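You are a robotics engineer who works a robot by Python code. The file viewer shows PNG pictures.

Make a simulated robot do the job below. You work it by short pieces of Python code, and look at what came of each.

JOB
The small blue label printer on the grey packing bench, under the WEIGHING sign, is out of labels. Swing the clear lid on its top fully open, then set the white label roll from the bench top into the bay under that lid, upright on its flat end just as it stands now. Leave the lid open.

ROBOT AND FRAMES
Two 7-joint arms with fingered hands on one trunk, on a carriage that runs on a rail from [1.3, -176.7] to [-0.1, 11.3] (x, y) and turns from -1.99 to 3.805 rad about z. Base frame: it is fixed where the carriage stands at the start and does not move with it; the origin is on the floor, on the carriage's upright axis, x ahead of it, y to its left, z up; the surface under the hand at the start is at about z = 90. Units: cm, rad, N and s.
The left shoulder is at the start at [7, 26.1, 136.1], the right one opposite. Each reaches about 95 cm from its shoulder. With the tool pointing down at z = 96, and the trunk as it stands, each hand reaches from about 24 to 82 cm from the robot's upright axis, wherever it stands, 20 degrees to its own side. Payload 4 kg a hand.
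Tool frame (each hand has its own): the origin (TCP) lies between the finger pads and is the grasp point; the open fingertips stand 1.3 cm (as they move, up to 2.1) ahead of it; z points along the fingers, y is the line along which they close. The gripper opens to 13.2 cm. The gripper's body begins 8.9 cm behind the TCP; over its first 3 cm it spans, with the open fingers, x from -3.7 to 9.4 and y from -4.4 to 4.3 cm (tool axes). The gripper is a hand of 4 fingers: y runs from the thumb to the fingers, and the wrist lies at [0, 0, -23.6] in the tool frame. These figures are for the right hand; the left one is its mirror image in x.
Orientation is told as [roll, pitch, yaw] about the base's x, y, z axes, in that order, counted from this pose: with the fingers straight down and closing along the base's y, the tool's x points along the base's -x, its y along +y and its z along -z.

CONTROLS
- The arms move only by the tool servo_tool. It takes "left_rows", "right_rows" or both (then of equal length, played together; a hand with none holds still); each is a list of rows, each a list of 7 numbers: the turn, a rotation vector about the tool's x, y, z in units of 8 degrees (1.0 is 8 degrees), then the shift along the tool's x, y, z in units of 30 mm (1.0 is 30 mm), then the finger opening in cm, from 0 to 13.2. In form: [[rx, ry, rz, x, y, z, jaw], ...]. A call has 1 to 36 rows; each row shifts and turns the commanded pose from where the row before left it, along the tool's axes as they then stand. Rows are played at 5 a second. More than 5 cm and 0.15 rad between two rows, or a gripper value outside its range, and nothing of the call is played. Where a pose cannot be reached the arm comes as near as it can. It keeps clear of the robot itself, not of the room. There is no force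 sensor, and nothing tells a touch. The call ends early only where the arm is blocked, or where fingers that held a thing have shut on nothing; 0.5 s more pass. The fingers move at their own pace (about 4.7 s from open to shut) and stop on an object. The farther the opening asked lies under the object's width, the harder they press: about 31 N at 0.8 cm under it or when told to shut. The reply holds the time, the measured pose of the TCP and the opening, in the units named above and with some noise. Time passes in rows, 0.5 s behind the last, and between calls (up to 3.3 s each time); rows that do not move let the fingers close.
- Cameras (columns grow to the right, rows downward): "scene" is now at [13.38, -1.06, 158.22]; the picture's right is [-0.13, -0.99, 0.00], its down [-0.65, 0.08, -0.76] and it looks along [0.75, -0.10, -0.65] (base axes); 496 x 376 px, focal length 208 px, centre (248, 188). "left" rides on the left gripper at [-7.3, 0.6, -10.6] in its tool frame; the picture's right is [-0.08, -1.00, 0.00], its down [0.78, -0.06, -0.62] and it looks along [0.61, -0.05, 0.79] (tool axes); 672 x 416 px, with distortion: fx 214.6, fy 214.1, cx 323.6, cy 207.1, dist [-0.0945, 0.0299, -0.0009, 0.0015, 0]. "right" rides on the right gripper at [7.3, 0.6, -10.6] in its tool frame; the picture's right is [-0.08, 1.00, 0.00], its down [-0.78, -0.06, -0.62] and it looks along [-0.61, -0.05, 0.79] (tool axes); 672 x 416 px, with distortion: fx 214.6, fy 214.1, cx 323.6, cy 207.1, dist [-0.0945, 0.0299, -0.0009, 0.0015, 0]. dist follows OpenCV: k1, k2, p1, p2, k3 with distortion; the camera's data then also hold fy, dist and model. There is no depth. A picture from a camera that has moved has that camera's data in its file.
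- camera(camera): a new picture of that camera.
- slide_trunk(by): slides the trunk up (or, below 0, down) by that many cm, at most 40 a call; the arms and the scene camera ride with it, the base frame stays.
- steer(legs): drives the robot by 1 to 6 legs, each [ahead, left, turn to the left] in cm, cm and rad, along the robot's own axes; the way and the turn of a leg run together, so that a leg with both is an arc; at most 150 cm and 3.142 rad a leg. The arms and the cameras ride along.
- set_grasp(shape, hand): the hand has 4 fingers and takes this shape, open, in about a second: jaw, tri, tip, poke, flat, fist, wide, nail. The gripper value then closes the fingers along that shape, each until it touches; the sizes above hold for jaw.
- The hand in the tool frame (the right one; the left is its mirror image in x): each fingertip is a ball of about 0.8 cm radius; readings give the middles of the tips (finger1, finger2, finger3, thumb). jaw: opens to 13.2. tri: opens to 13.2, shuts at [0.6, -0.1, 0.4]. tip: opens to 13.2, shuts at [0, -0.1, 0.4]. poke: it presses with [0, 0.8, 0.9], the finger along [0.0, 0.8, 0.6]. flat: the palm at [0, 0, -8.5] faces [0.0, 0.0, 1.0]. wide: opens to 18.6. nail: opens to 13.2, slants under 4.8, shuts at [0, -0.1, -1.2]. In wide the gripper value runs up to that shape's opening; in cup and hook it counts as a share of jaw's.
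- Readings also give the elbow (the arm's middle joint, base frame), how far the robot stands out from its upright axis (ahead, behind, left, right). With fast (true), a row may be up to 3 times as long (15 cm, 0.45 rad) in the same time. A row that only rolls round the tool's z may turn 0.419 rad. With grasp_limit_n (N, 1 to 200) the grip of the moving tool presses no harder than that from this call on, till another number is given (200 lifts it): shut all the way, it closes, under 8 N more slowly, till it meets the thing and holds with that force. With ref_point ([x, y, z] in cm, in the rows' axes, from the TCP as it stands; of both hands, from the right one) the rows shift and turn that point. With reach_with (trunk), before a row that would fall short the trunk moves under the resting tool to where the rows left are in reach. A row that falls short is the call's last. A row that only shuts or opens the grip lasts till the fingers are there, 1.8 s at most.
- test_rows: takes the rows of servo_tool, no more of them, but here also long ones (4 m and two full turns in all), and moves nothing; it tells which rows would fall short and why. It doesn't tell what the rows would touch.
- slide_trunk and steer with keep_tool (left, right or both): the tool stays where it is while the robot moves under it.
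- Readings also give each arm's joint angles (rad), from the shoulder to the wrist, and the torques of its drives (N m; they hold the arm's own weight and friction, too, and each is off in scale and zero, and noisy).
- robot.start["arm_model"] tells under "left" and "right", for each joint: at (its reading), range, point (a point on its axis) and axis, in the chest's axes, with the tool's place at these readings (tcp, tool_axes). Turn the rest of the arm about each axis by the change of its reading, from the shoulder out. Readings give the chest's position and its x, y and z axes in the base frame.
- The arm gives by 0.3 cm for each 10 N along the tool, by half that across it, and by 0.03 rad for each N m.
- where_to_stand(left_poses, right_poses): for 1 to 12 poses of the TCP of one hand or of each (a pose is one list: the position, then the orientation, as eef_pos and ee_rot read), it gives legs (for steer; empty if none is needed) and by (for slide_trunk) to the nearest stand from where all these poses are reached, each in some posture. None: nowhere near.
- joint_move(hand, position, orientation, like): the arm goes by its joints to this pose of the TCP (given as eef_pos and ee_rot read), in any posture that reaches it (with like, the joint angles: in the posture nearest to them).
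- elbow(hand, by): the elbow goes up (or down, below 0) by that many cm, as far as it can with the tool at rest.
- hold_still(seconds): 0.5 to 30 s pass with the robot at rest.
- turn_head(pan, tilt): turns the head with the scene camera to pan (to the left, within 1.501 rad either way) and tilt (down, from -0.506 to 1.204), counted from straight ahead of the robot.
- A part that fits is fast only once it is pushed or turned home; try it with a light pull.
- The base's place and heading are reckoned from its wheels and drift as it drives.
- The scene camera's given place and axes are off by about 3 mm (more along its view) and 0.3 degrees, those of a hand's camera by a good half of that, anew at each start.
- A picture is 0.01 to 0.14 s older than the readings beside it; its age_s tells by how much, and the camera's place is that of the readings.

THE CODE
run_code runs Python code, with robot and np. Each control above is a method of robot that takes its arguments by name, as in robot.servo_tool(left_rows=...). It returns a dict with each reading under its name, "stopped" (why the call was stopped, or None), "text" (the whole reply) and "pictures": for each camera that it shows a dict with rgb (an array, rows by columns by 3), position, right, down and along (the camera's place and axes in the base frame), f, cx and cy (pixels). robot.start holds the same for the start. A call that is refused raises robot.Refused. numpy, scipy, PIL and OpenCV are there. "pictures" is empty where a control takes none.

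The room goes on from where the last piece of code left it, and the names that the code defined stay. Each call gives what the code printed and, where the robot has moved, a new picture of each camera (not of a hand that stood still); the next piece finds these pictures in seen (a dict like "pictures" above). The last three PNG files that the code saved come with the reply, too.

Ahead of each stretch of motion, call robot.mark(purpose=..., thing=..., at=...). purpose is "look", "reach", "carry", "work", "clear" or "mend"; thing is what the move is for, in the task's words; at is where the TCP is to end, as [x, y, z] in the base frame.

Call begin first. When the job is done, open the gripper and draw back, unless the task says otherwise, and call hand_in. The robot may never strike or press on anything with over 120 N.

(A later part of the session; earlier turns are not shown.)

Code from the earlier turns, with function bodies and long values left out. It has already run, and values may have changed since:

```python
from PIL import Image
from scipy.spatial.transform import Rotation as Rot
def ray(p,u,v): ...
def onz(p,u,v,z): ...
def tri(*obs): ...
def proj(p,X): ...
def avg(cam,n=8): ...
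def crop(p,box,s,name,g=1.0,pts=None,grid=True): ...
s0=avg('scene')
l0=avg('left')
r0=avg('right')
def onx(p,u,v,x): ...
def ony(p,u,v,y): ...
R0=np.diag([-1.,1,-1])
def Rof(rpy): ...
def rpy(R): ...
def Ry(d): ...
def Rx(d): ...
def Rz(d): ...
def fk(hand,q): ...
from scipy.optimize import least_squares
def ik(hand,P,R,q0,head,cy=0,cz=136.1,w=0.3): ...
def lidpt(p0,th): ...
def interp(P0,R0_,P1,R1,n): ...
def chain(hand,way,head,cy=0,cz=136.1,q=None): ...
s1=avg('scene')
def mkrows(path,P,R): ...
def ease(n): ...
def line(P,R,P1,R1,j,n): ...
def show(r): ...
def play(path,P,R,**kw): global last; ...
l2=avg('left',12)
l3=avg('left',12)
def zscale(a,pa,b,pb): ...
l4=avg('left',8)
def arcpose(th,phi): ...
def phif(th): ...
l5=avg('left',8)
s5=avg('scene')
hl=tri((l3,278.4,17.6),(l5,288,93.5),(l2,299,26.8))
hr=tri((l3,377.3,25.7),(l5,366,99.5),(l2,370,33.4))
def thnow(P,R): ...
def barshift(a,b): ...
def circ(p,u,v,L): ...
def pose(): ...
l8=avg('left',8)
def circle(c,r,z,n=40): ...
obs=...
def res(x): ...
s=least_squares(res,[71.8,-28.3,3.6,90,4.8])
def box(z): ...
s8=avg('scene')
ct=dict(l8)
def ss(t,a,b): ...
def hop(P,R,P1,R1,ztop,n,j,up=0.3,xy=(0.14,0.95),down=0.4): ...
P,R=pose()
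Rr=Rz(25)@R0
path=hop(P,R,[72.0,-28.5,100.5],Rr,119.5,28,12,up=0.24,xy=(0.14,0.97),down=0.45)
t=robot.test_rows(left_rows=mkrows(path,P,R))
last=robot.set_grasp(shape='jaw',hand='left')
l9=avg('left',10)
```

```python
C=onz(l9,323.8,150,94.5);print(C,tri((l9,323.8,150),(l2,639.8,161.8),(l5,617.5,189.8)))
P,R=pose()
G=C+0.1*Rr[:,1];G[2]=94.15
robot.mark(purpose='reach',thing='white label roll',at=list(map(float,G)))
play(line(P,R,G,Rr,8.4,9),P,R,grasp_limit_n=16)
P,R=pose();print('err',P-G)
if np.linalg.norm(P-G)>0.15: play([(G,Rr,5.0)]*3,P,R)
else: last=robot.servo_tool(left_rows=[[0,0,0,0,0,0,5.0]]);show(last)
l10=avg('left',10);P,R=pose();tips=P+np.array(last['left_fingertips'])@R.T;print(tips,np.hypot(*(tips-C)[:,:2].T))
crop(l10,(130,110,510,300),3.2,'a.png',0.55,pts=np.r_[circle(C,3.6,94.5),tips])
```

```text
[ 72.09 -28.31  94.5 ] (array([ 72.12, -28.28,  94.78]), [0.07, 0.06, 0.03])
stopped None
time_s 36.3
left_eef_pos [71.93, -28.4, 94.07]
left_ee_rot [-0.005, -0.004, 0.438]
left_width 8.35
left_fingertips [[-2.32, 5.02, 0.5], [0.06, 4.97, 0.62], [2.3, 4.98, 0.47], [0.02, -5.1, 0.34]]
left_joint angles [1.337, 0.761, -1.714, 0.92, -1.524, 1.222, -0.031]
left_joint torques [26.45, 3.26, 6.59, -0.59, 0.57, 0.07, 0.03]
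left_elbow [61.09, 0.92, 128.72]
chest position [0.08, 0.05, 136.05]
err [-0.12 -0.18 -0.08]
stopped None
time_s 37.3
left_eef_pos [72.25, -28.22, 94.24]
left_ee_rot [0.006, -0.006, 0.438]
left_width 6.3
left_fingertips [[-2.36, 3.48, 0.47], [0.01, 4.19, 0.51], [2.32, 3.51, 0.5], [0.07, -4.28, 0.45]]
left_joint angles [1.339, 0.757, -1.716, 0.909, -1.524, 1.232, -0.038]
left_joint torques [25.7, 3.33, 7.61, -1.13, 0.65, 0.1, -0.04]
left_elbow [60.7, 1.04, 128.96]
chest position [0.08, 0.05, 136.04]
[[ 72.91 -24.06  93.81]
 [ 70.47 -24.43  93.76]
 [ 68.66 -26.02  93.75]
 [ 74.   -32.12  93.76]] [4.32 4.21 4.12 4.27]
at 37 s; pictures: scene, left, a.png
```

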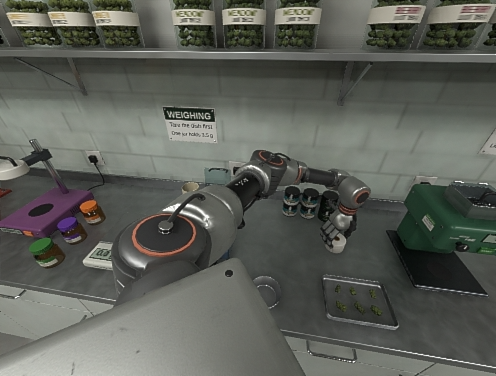

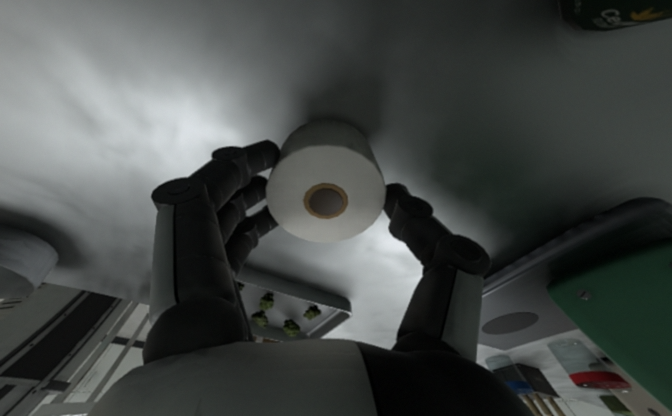

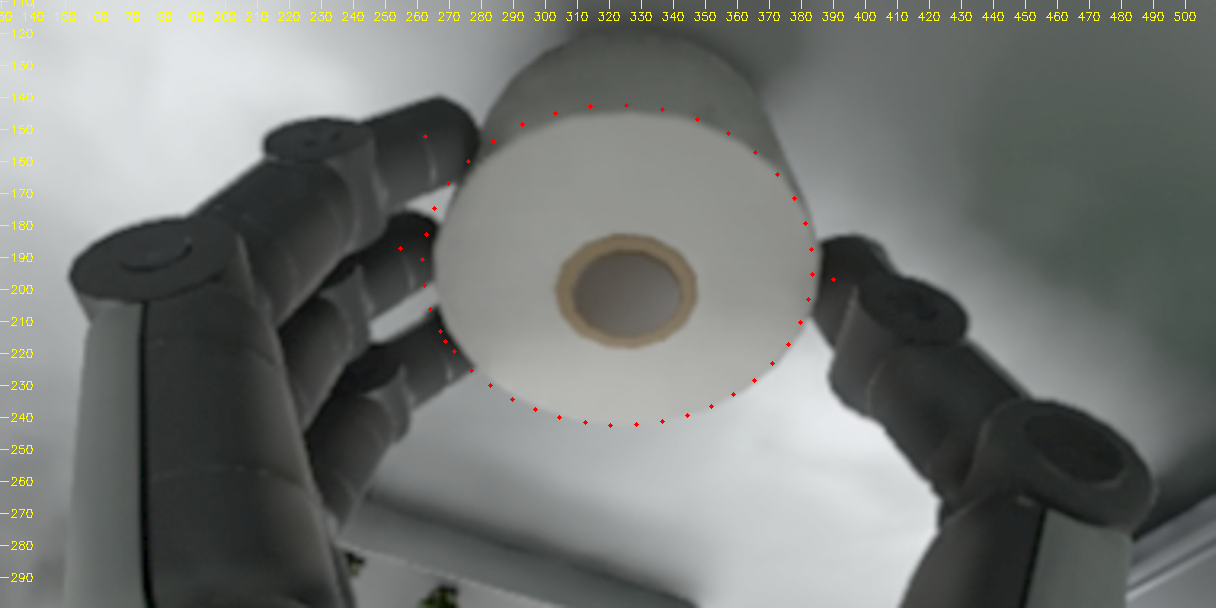

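```python
print('f1DIP',onx(ct,228,153,-3.2),'f1PIP',onx(ct,178,190,-3.3),'tDIP',onx(ct,415,206,-0.9),'tPIP',onx(ct,466,250,-1.0))
P,R=pose();Pg,Rgr=P.copy(),R.copy()
Rb=Rz(53)@R0
path=hop(P,R,[75.2,20.8,108.5],Rb,111,32,5.0,up=0.45,xy=(0.14,0.95),down=0.75)
print(np.array([p[0] for p in path])[::3])
t=robot.test_rows(left_rows=mkrows(path+[(np.array([75.3,20.8,100.4]),Rb,5)],P,R));print(t['text'])
assert 'every row' in t['text']
robot.mark(purpose='carry',thing='white label roll',at=[75.3,20.8,100.5])
play(path,P,R)
l11=avg('left',10);s11=avg('scene');P,R=pose()
crop(l11,(180,20,480,270),4,'a.png',0.5,pts=np.r_[box(101.75),box(96.2),[hl[0],hr[0]]])
crop(s11,(175,150,255,230),12,'b.png',0.55)
```

```text
f1DIP [-3.2  4.5 -1.9] f1PIP [-3.3   5.   -5.05] tDIP [-0.9  -4.7  -1.82] tPIP [-1.   -5.9  -4.87]
[[ 72.25 -28.22  94.47]
 [ 72.25 -28.22  97.4 ]
 [ 72.33 -26.92 102.27]
 [ 72.59 -22.5  107.26]
 [ 73.   -15.81 110.56]
 [ 73.48  -7.78 111.  ]
 [ 73.99   0.69 111.  ]
 [ 74.47   8.69 111.  ]
 [ 74.87  15.3  110.89]
 [ 75.13  19.62 109.75]
 [ 75.2   20.8  108.61]]
every row is in reach
left fingertips at the last pose, as now bent (base frame): [[73.8, 24.9, 99.7], [71.9, 23.5, 99.7], [71.1, 21.2, 99.7], [78.7, 18.3, 99.8]]
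stopped None
time_s 44.1
left_eef_pos [75.14, 20.95, 108.26]
left_ee_rot [-0.001, 0.005, 0.922]
left_width 6.05
left_fingertips [[-2.27, 3.41, 0.5], [0.01, 4.19, 0.51], [2.32, 3.51, 0.5], [0.01, -4.29, 0.43]]
left_joint angles [1.644, 1.943, -1.726, 1.492, -1.587, 1.484, -0.159]
left_joint torques [2.72, -0.57, 9.15, -0.78, 0.8, 0.01, -0.01]
left_elbow [47.88, 39.45, 134.62]
chest position [0.04, 0.05, 136.19]
at 44 s; pictures: scene, left, a.png, b.png
```

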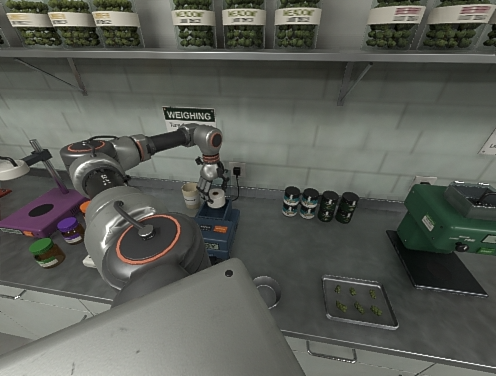

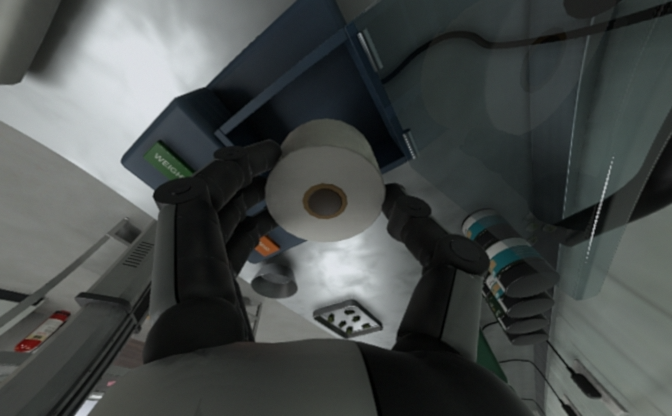

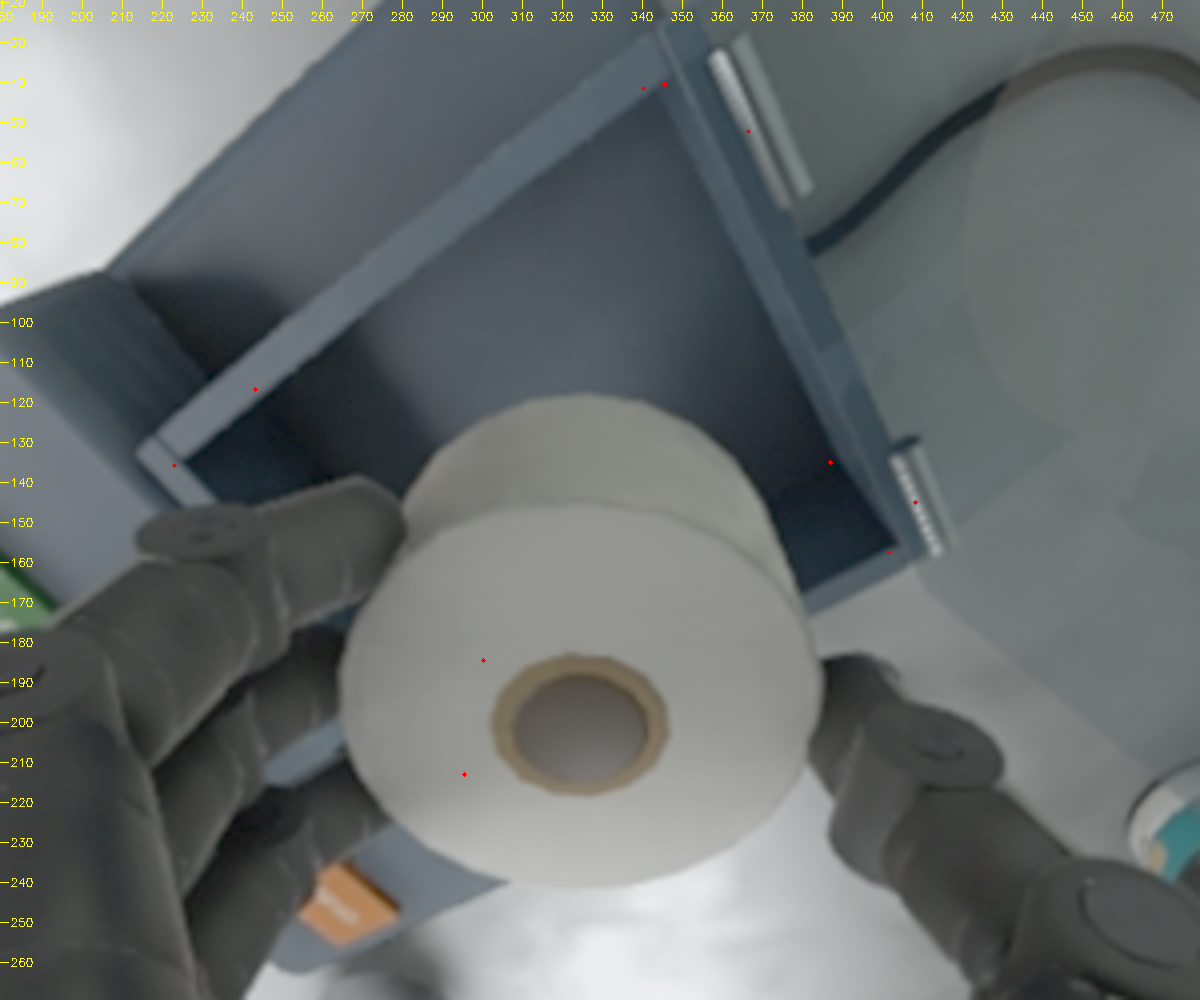

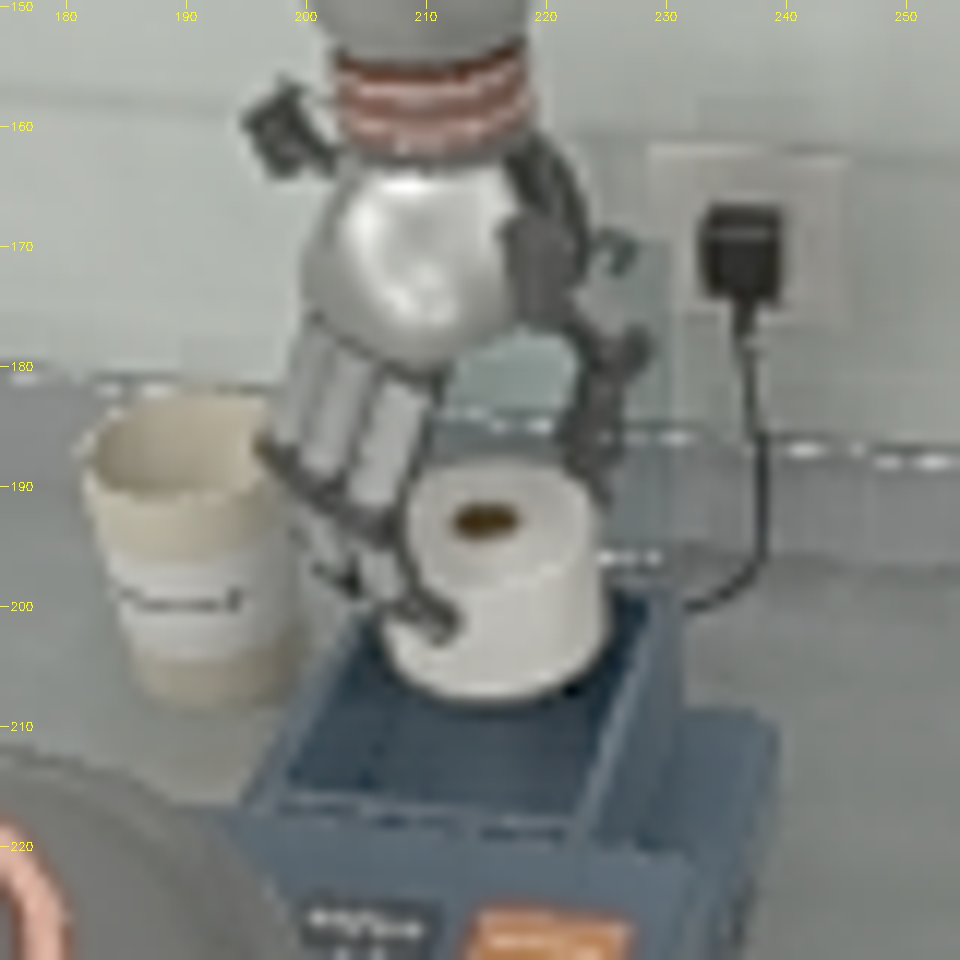

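```python
print(l11['position'])
print('corners',onz(l11,225.3,134.7,101.75),onz(l11,344.5,41,101.75),onz(l11,402.7,155.3,101.75))
print(tri((l11,225.3,134.7),(l3,260,183),(l5,278.5,204)),tri((l11,402.7,155.3),(l3,389.5,44.5),(l5,375,108.5)))
print('lid top corner',ony(l11,577,300,15.85),ony(l11,598,292,15.85),'side',ony(l11,470,212,15.85),ony(l11,412,168,15.85))
crop(l11,(330,0,672,330),3.2,'a.png',0.6)
def clear(X,Y,opened=False):
    Rr=Rz(Y)@R0;o=0.0
    fo=(4.45,5.2,5.7) if opened else (3.45,4.55,5.3)
    fm=(4.5,5.25,5.8) if opened else (4.2,5.05,5.7)
    th_=(4.65,5.1,6.1) if opened else (4.3,4.75,6.0)
    out={}
    pts=[]
    for x,ys,sg in ((-2.3,fo,1),(2.3,fo,1),(0,fm,1),(0,th_,-1)):
        for z in np.linspace(0.47,-4.9,25):
            y=np.interp(-z,[-0.47,1.75,4.9],ys)*sg;pts.append([*(X+Rr@[x,y,z]),np.interp(-z,[-.47,1.75,4.9],[.8,.85,1.0])])
    pts=np.array(pts);dz=np.maximum(pts[:,2]-101.75,0)
    for nm,d in (('front',pts[:,0]-69.15),('back',80.6-pts[:,0]),('left',26.55-pts[:,1]),('right',pts[:,1]-16.72)):
        out[nm]=round(float((np.hypot(np.maximum(d,0),dz)-pts[:,3]).min()),2)
    lidx=lambda z:80.65+(z-102.6)*0.19
    out['lid']=round(float((lidx(pts[:,2])-pts[:,0]-pts[:,3])[pts[:,2]>102.5].min()),2)
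    c=X+Rr@[-9.4,-0.7,-11.6];out['cam']=round(float(lidx(c[2])-c[0]),2);out['rollR']=round(X[1]-3.55-16.72,2)
    return out
for Y in (50,53,56):
    for z in (100.4,100.7):
        print(Y,z,clear(np.array([75.25,20.75,z]),Y),clear(np.array([75.25,20.75,z]),Y,True))
```

```text
[ 79.29  27.13 118.87]
corners [ 69.23  26.52 101.75] [ 80.52  26.62 101.75] [ 80.78  16.88 101.75]
(array([ 69.03,  26.54, 101.6 ]), [0.1, 0.05, 0.13]) (array([ 80.75,  16.71, 101.63]), [0.09, 0.1, 0.07])
lid top corner [ 83.23  15.85 115.18] [ 83.9   15.85 115.04] side [ 82.33  15.85 109.43] [ 80.98  15.85 102.63]
50 100.4 {'front': 0.36, 'back': 0.9, 'left': 0.34, 'right': 0.18, 'lid': 0.32, 'cam': 0.61, 'rollR': np.float64(0.48)} {'front': -0.13, 'back': 0.64, 'left': -0.08, 'right': -0.04, 'lid': 0.24, 'cam': 0.61, 'rollR': np.float64(0.48)}
50 100.7 {'front': 0.47, 'back': 0.96, 'left': 0.43, 'right': 0.23, 'lid': 0.37, 'cam': 0.66, 'rollR': np.float64(0.48)} {'front': -0.04, 'back': 0.69, 'left': -0.01, 'right': 0.0, 'lid': 0.3, 'cam': 0.66, 'rollR': np.float64(0.48)}
53 100.4 {'front': 0.31, 'back': 0.75, 'left': 0.44, 'right': 0.37, 'lid': 0.12, 'cam': 0.97, 'rollR': np.float64(0.48)} {'front': -0.2, 'back': 0.48, 'left': 0.05, 'right': 0.16, 'lid': 0.04, 'cam': 0.97, 'rollR': np.float64(0.48)}
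53 100.7 {'front': 0.42, 'back': 0.81, 'left': 0.53, 'right': 0.41, 'lid': 0.18, 'cam': 1.03, 'rollR': np.float64(0.48)} {'front': -0.11, 'back': 0.53, 'left': 0.12, 'right': 0.21, 'lid': 0.1, 'cam': 1.03, 'rollR': np.float64(0.48)}
56 100.4 {'front': 0.27, 'back': 0.61, 'left': 0.56, 'right': 0.57, 'lid': -0.06, 'cam': 1.35, 'rollR': np.float64(0.48)} {'front': -0.25, 'back': 0.33, 'left': 0.2, 'right': 0.37, 'lid': -0.14, 'cam': 1.35, 'rollR': np.float64(0.48)}
56 100.7 {'front': 0.38, 'back': 0.67, 'left': 0.64, 'right': 0.61, 'lid': -0.0, 'cam': 1.41, 'rollR': np.float64(0.48)} {'front': -0.16, 'back': 0.38, 'left': 0.26, 'right': 0.42, 'lid': -0.09, 'cam': 1.41, 'rollR': np.float64(0.48)}
at 44 s; pictures: a.png
```

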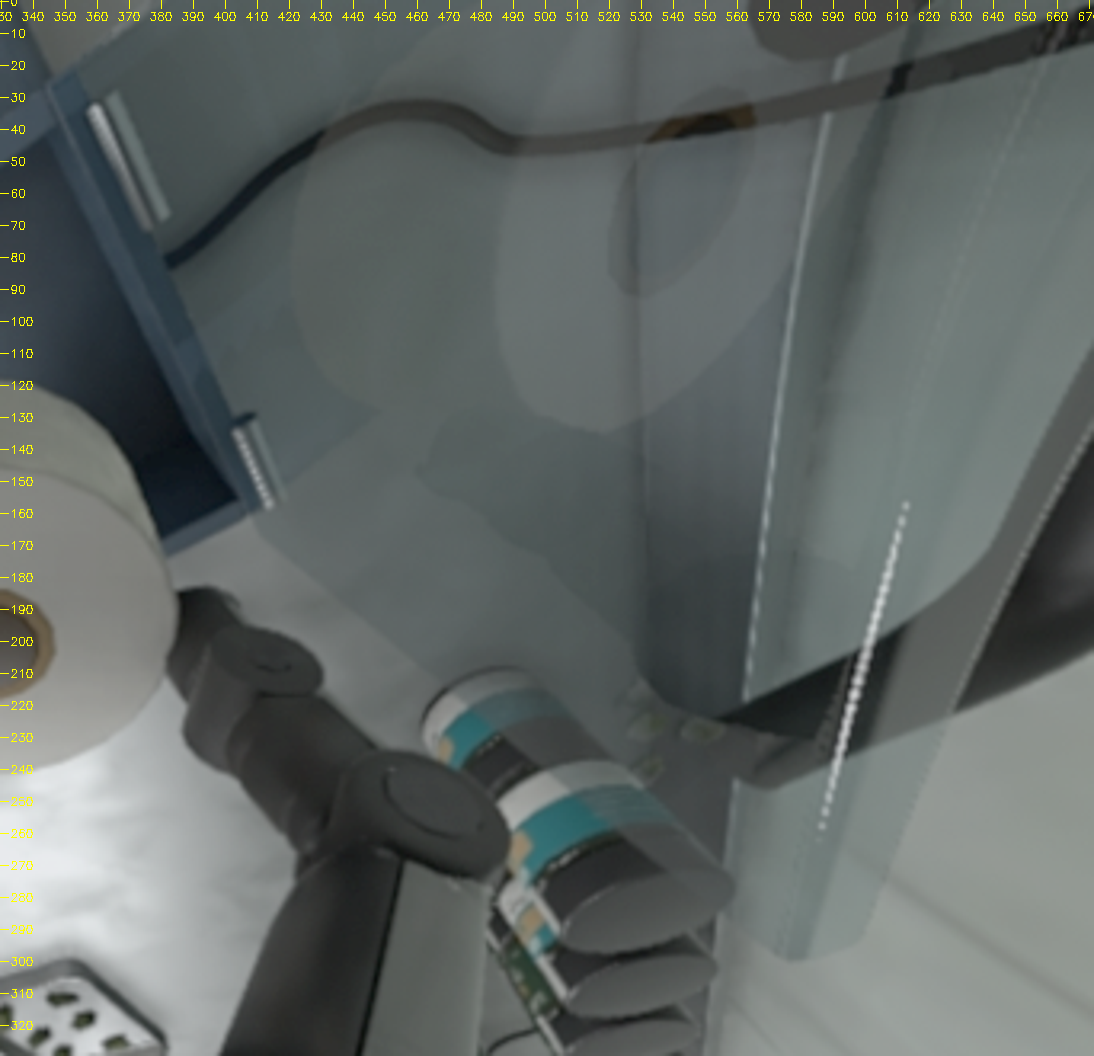

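```python
def core(p):
    a=p['rgb'].astype(float)[170:235,290:360];m=((a[...,0]-a[...,2])/(a.mean(2)+5)>0.28)
    v,u=np.nonzero(m);return round(u.mean()+290,2),round(v.mean()+170,2),len(u)
Rb=Rz(52.5)@R0;T=np.array([75.42,20.72,0])
robot.mark(purpose='carry',thing='white label roll',at=[75.42,20.72,100.5])
P,R=pose()
path=[]
for t in np.linspace(0,1,10)[1:]:
    X=P+(T-P)*ss(t,0,0.5);X[2]=P[2]+(102.2-P[2])*ss(t,0,1);path.append((X,Rb,5.0))
play(path,P,R);P,R=pose();print('err',(P-T)[:2],core(l11),core(avg('left',4)))
if np.linalg.norm((P-T)[:2])<0.35 and not last['stopped']:
    path=[(np.array([*(T[:2]+0.3*(P-T)[:2]),z]),Rb,5.0) for z in (101.9,101.5,101.1,100.85,100.7)]
    play(path,P,R)
l12=avg('left',10);print(core(l12),l12['position'])
crop(l12,(130,40,510,300),3.2,'a.png',0.5,pts=np.r_[box(101.75),box(96.2)])
```

```text
stopped None
time_s 46.2
left_eef_pos [75.48, 20.89, 102.22]
left_ee_rot [0.0, 0.005, 0.922]
left_width 6.05
left_fingertips [[-2.27, 3.41, 0.5], [0.01, 4.19, 0.51], [2.32, 3.51, 0.5], [0.01, -4.29, 0.43]]
left_joint angles [1.607, 1.902, -1.873, 1.449, -1.545, 1.307, -0.168]
left_joint torques [3.28, 0.49, 9.27, -0.54, 0.68, 0.08, 0.11]
left_elbow [48.97, 38.65, 134.56]
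chest position [-0.05, 0.03, 135.75]
err [0.06 0.17] (np.float64(324.52), np.float64(198.71), 592) (np.float64(324.26), np.float64(198.69), 603)
stopped None
time_s 47.6
left_eef_pos [75.51, 20.63, 100.77]
left_ee_rot [0.001, -0.007, 0.913]
left_width 6.05
left_fingertips [[-2.27, 3.41, 0.5], [0.01, 4.19, 0.51], [2.32, 3.51, 0.5], [0.01, -4.29, 0.43]]
left_joint angles [1.595, 1.887, -1.906, 1.449, -1.546, 1.26, -0.161]
left_joint torques [3.77, 1.09, 8.53, -0.98, 0.66, 0.02, 0.04]
left_elbow [49.06, 38.47, 134.66]
chest position [-0.04, 0.02, 135.75]
(np.float64(324.12), np.float64(198.68), 610) [ 79.51  26.71 111.51]
at 48 s; pictures: scene, left, a.png
```

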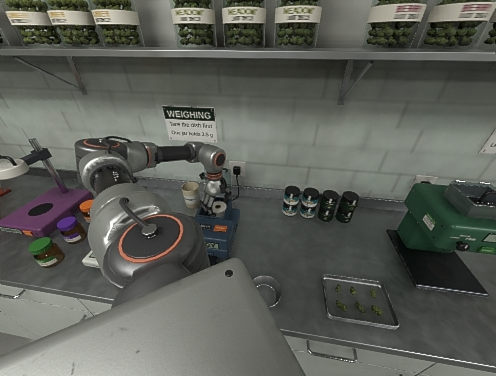

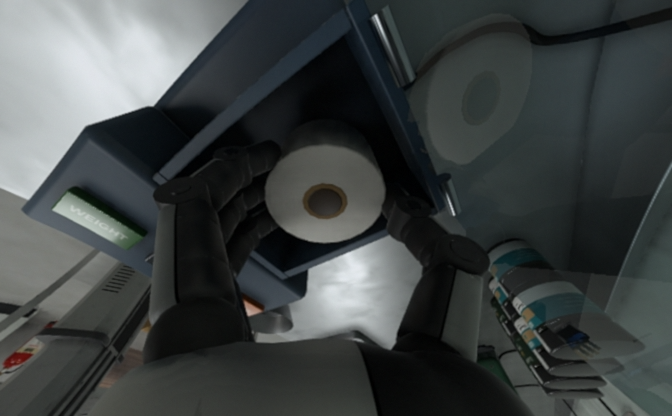

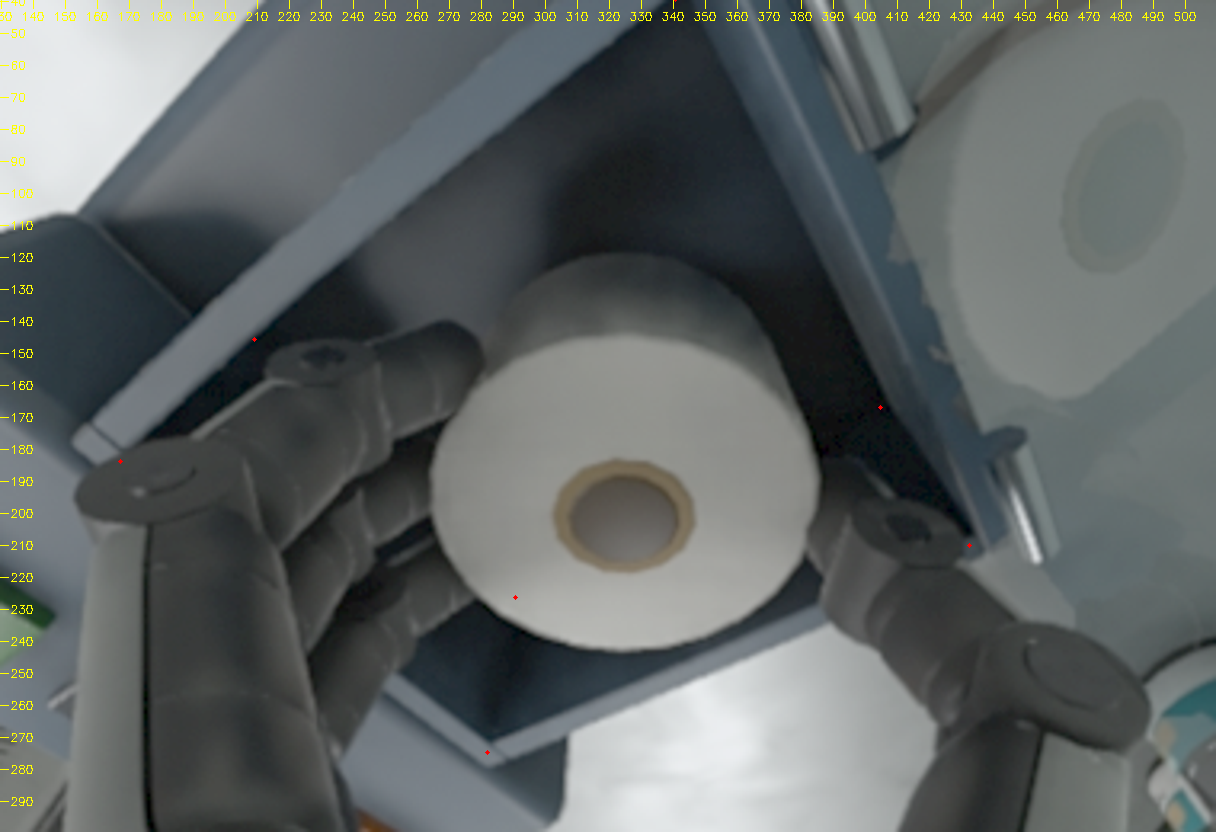

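```python
def force(r,r0):
    q=np.array(r['left_joint angles']);J=np.array([(fk('left',q+1e-4*e)[0]-fk('left',q)[0])/1e-4/100 for e in np.eye(7)])
    d=np.array(r['left_joint torques'])-r0['left_joint torques'];w=np.array([1,1,1,1,4,4,4.])
    return -np.array(r['chest axes']).T@np.linalg.lstsq(J*w[:,None],d*w,rcond=None)[0]
ref=last
for i in range(3):
    last=robot.servo_tool(left_rows=[[0,0,0,0,0,0.045,5.0]]*2)
    l13=avg('left',6);F=force(last,ref);c=core(l13)
    print(last['stopped'],last['left_eef_pos'],last['left_joint torques'],F,c,last['left_fingertips'])
    if F[2]>2.5 or abs(c[1]-198.7)>0.6 or last['stopped']: break
```

```text
None [75.22, 20.64, 100.41] [3.78, 0.78, 9.03, -1.22, 0.64, 0.07, 0.14] [-0.08 -0.26 -1.09] (np.float64(324.05), np.float64(198.45), 623) [[-2.27, 3.41, 0.5], [0.01, 4.19, 0.51], [2.32, 3.51, 0.5], [0.01, -4.29, 0.43]]
None [75.29, 20.69, 100.21] [3.92, 0.6, 9.37, 0.49, 0.94, -0.06, -0.03] [ 0.43  1.34 -0.78] (np.float64(323.86), np.float64(198.42), 632) [[-2.27, 3.41, 0.5], [0.01, 4.19, 0.51], [2.32, 3.51, 0.5], [0.01, -4.29, 0.43]]
None [75.37, 20.72, 100.06] [2.38, -0.39, 6.36, -0.05, 0.76, 0.28, -0.09] [1.89 1.9  6.6 ] (np.float64(324.69), np.float64(198.83), 635) [[-2.27, 3.41, 0.5], [-0.05, 4.05, 0.52], [2.32, 3.51, 0.5], [0.01, -4.29, 0.43]]
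at 50 s; pictures: scene, left
```

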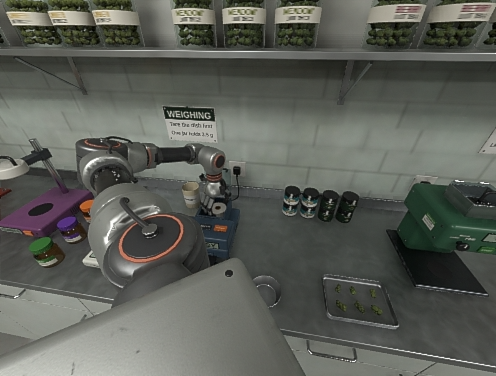

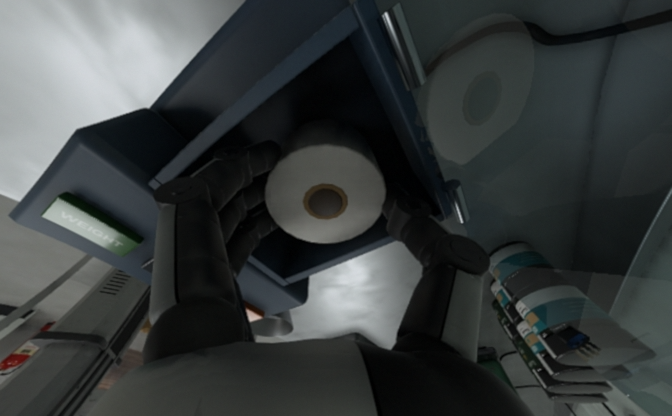

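```python
robot.mark(purpose='clear',thing='white label roll',at=[66,22,119])
last=robot.servo_tool(left_rows=[[0,0,0,0,0,0,7.4]]);show(last);F=force(last,ref);print(F)
l14=avg('left',6);print(core(l14))
ft=np.array(last['left_fingertips'])
if ft[1,1]-ft[3,1]>8.75 and np.linalg.norm(F)<20:
    P,R=pose();path=[]
    for t in np.linspace(0,1,21)[1:]:
        X=P+(np.array([66,22,0])-P)*ss(t,0.38,1);X[2]=P[2]+(119-P[2])*ss(t,0,1)
        path.append((X,R,7.4 if t<0.6 else 13.2))
    play(path,P,R)
l15=avg('left',8);s15=avg('scene')
crop(l14,(130,40,510,300),3,'a.png',0.5)
crop(l15,(300,0,520,170),5.5,'b.png',0.55,pts=np.r_[box(101.75),circle((75.4,20.7),3.55,100.45)])
crop(s15,(0,60,496,340),2.5,'c.png',0.7,grid=False)
```

```text
stopped None
time_s 52.9
left_eef_pos [75.41, 20.75, 100.09]
left_ee_rot [-0.008, -0.012, 0.921]
left_width 7.07
left_fingertips [[-2.3, 4.33, 0.47], [-0.04, 4.51, 0.45], [2.28, 4.03, 0.61], [-0.02, -4.52, 0.52]]
left_joint angles [1.59, 1.888, -1.927, 1.449, -1.543, 1.227, -0.154]
left_joint torques [3.92, -0.7, 7.76, 0.79, 1.11, 0.17, -0.12]
left_elbow [49.29, 38.52, 134.54]
chest position [-0.09, 0.07, 135.83]
[1.84 2.82 2.8 ]
(np.float64(323.23), np.float64(202.1), 627)
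stopped None
time_s 57.4
left_eef_pos [66.14, 21.88, 119.02]
left_ee_rot [0.003, -0.01, 0.912]
left_width 13.19
left_fingertips [[-2.34, 7.4, 0.62], [0.01, 7.41, 0.6], [2.25, 7.34, 0.43], [0.01, -7.63, 0.38]]
left_joint angles [1.499, 2.143, -1.361, 1.817, -1.504, 1.709, -0.038]
left_joint torques [-0.18, 2.41, 8.24, -1.06, 0.71, 0.09, -0.02]
left_elbow [41.36, 43.42, 138.03]
chest position [0.06, 0.03, 136.19]
at 57 s; pictures: scene, left, a.png, b.png, c.png
```

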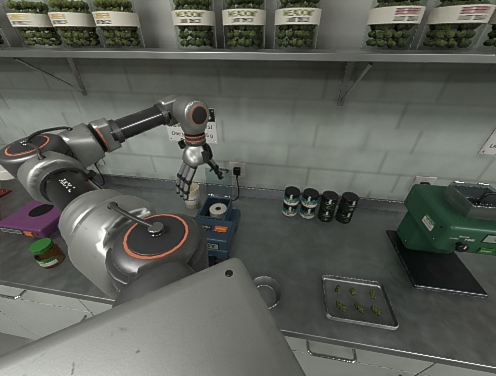

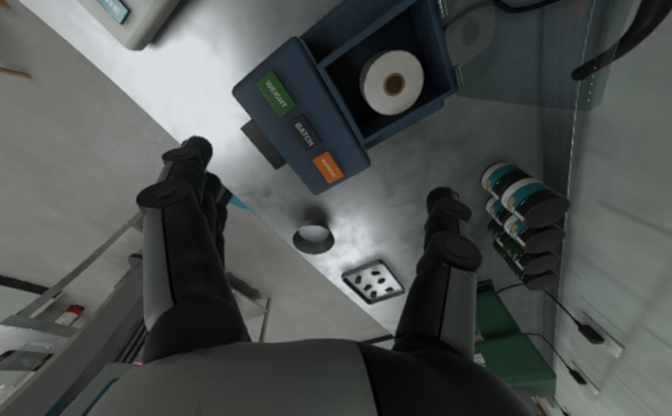

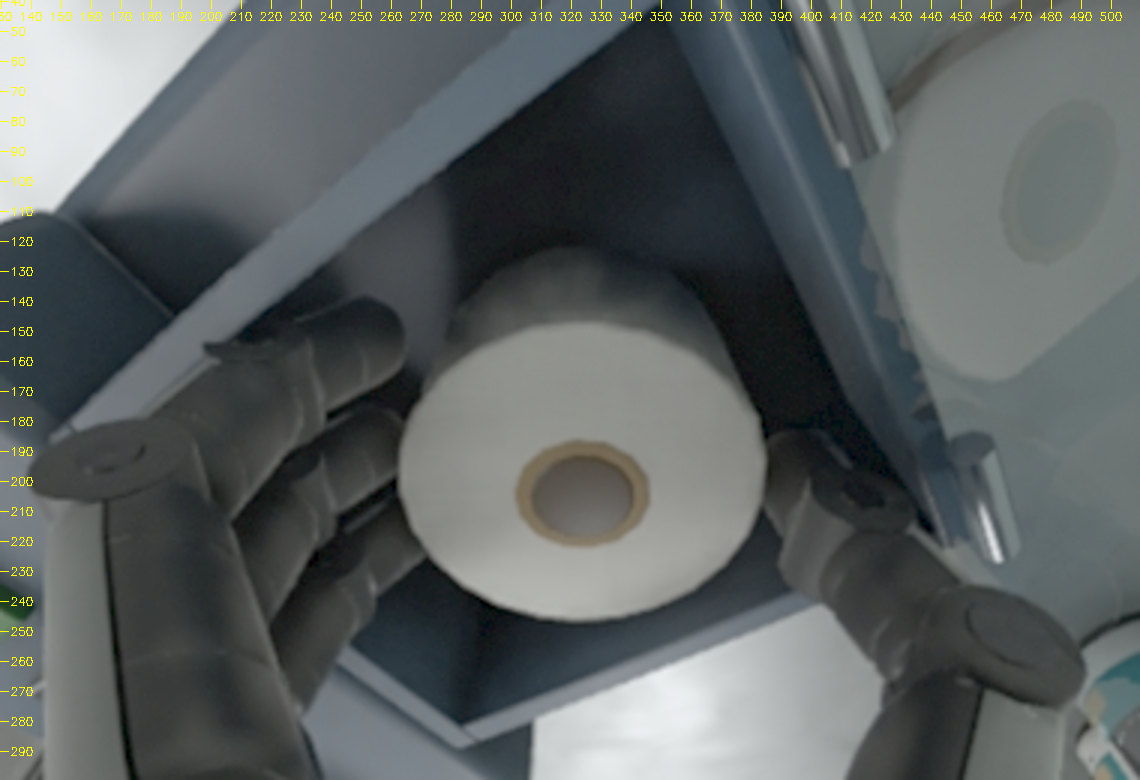

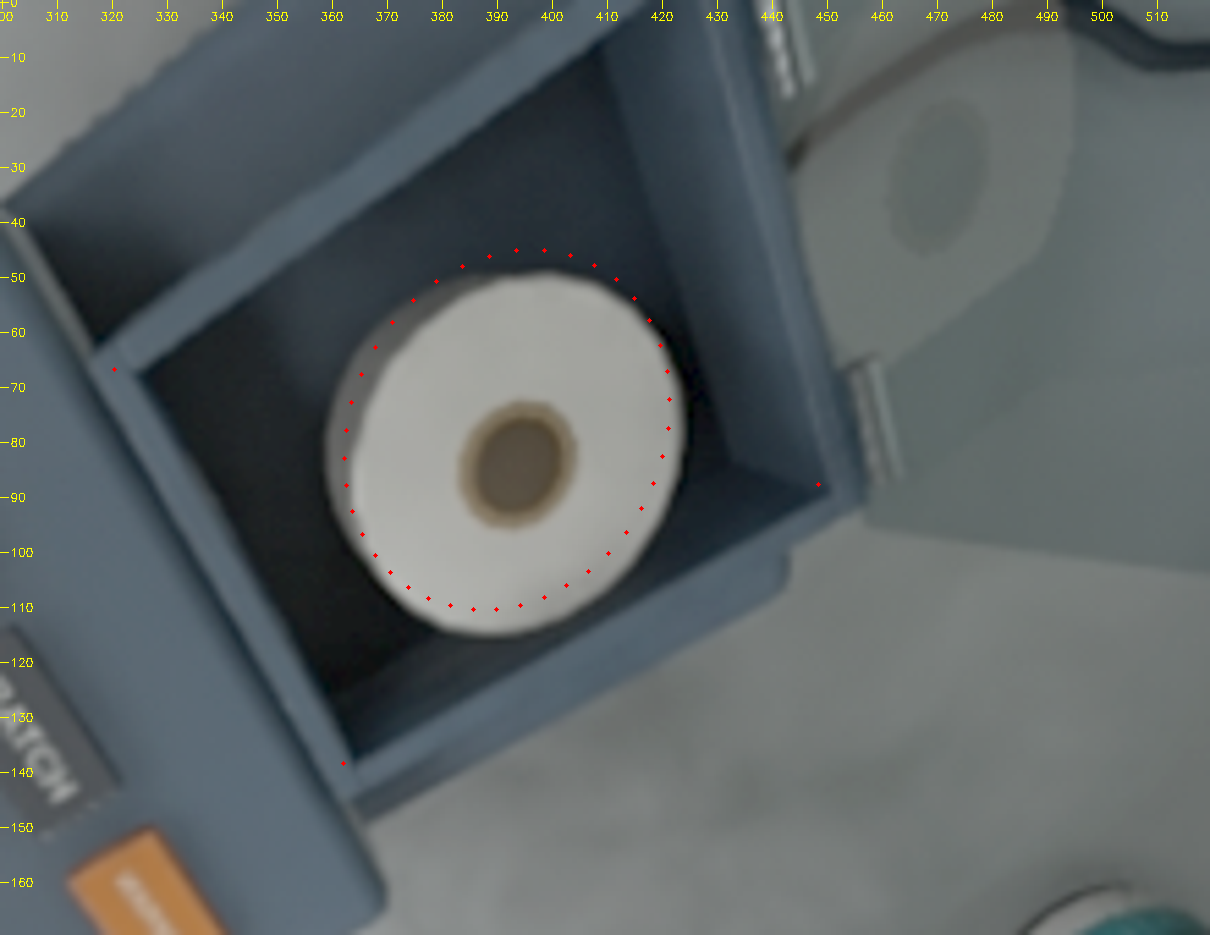

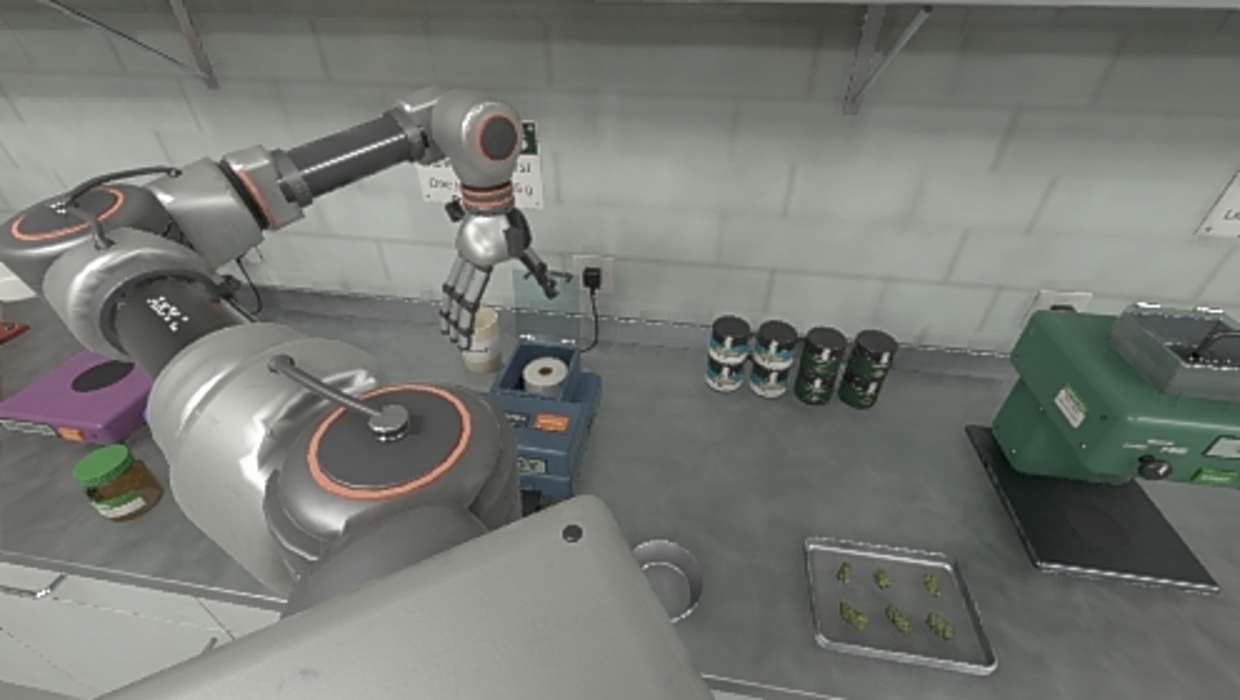

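```python
print('lid corner now',ony(l15,590,108,15.85),'before',ony(l11,577,300,15.85))
print('roll top',tri((l15,393.7,84),(l14,323.7,204)))
a=np.concatenate([s['rgb'][150:330,170:420] for s in (s1,s8,s15)],0)
Image.fromarray(a).resize((750,1620),Image.BICUBIC).save('a.png')
crop(l15,(420,0,672,150),4,'b.png',0.6,pts=np.array([[83.23,15.85,115.18],[80.98,15.85,102.63]]))
```

```text
lid corner now [ 83.13  15.85 115.28] before [ 83.23  15.85 115.18]
roll top (array([ 75.32,  20.34, 100.58]), [0.18, 0.18])
at 57 s; pictures: a.png, b.png
```

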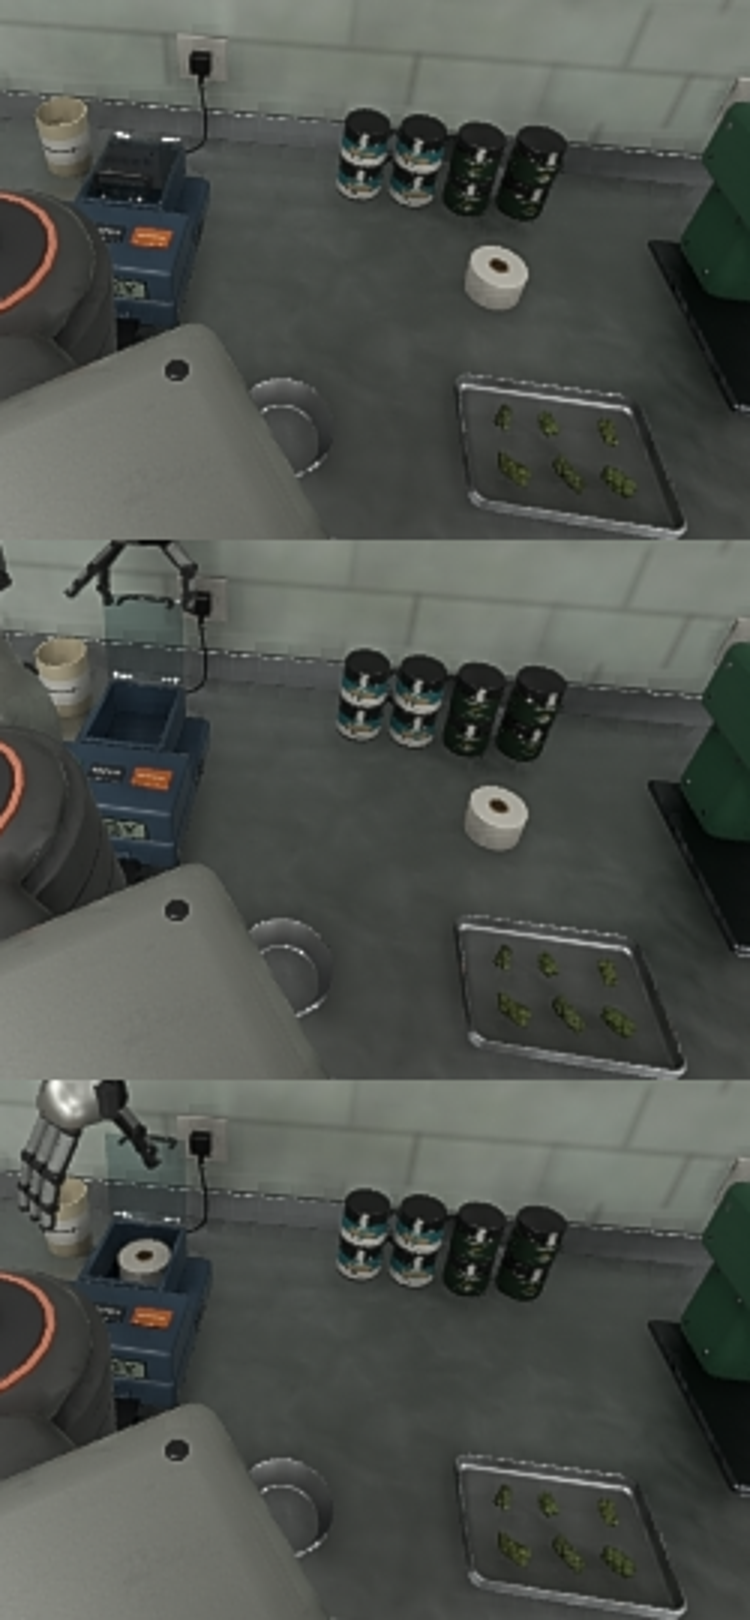

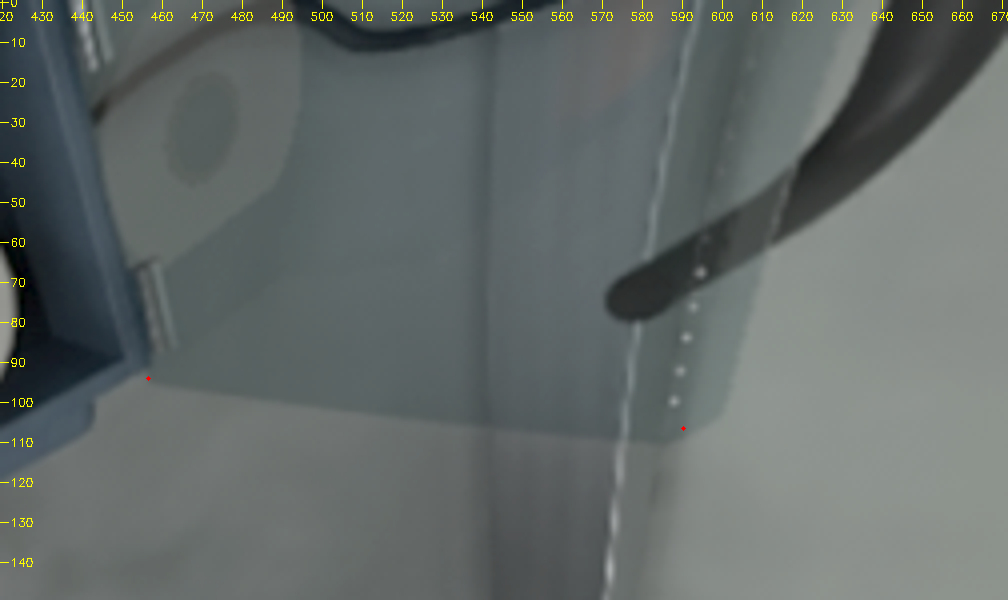

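Request:
hand_in()

```text
Handed in.
```

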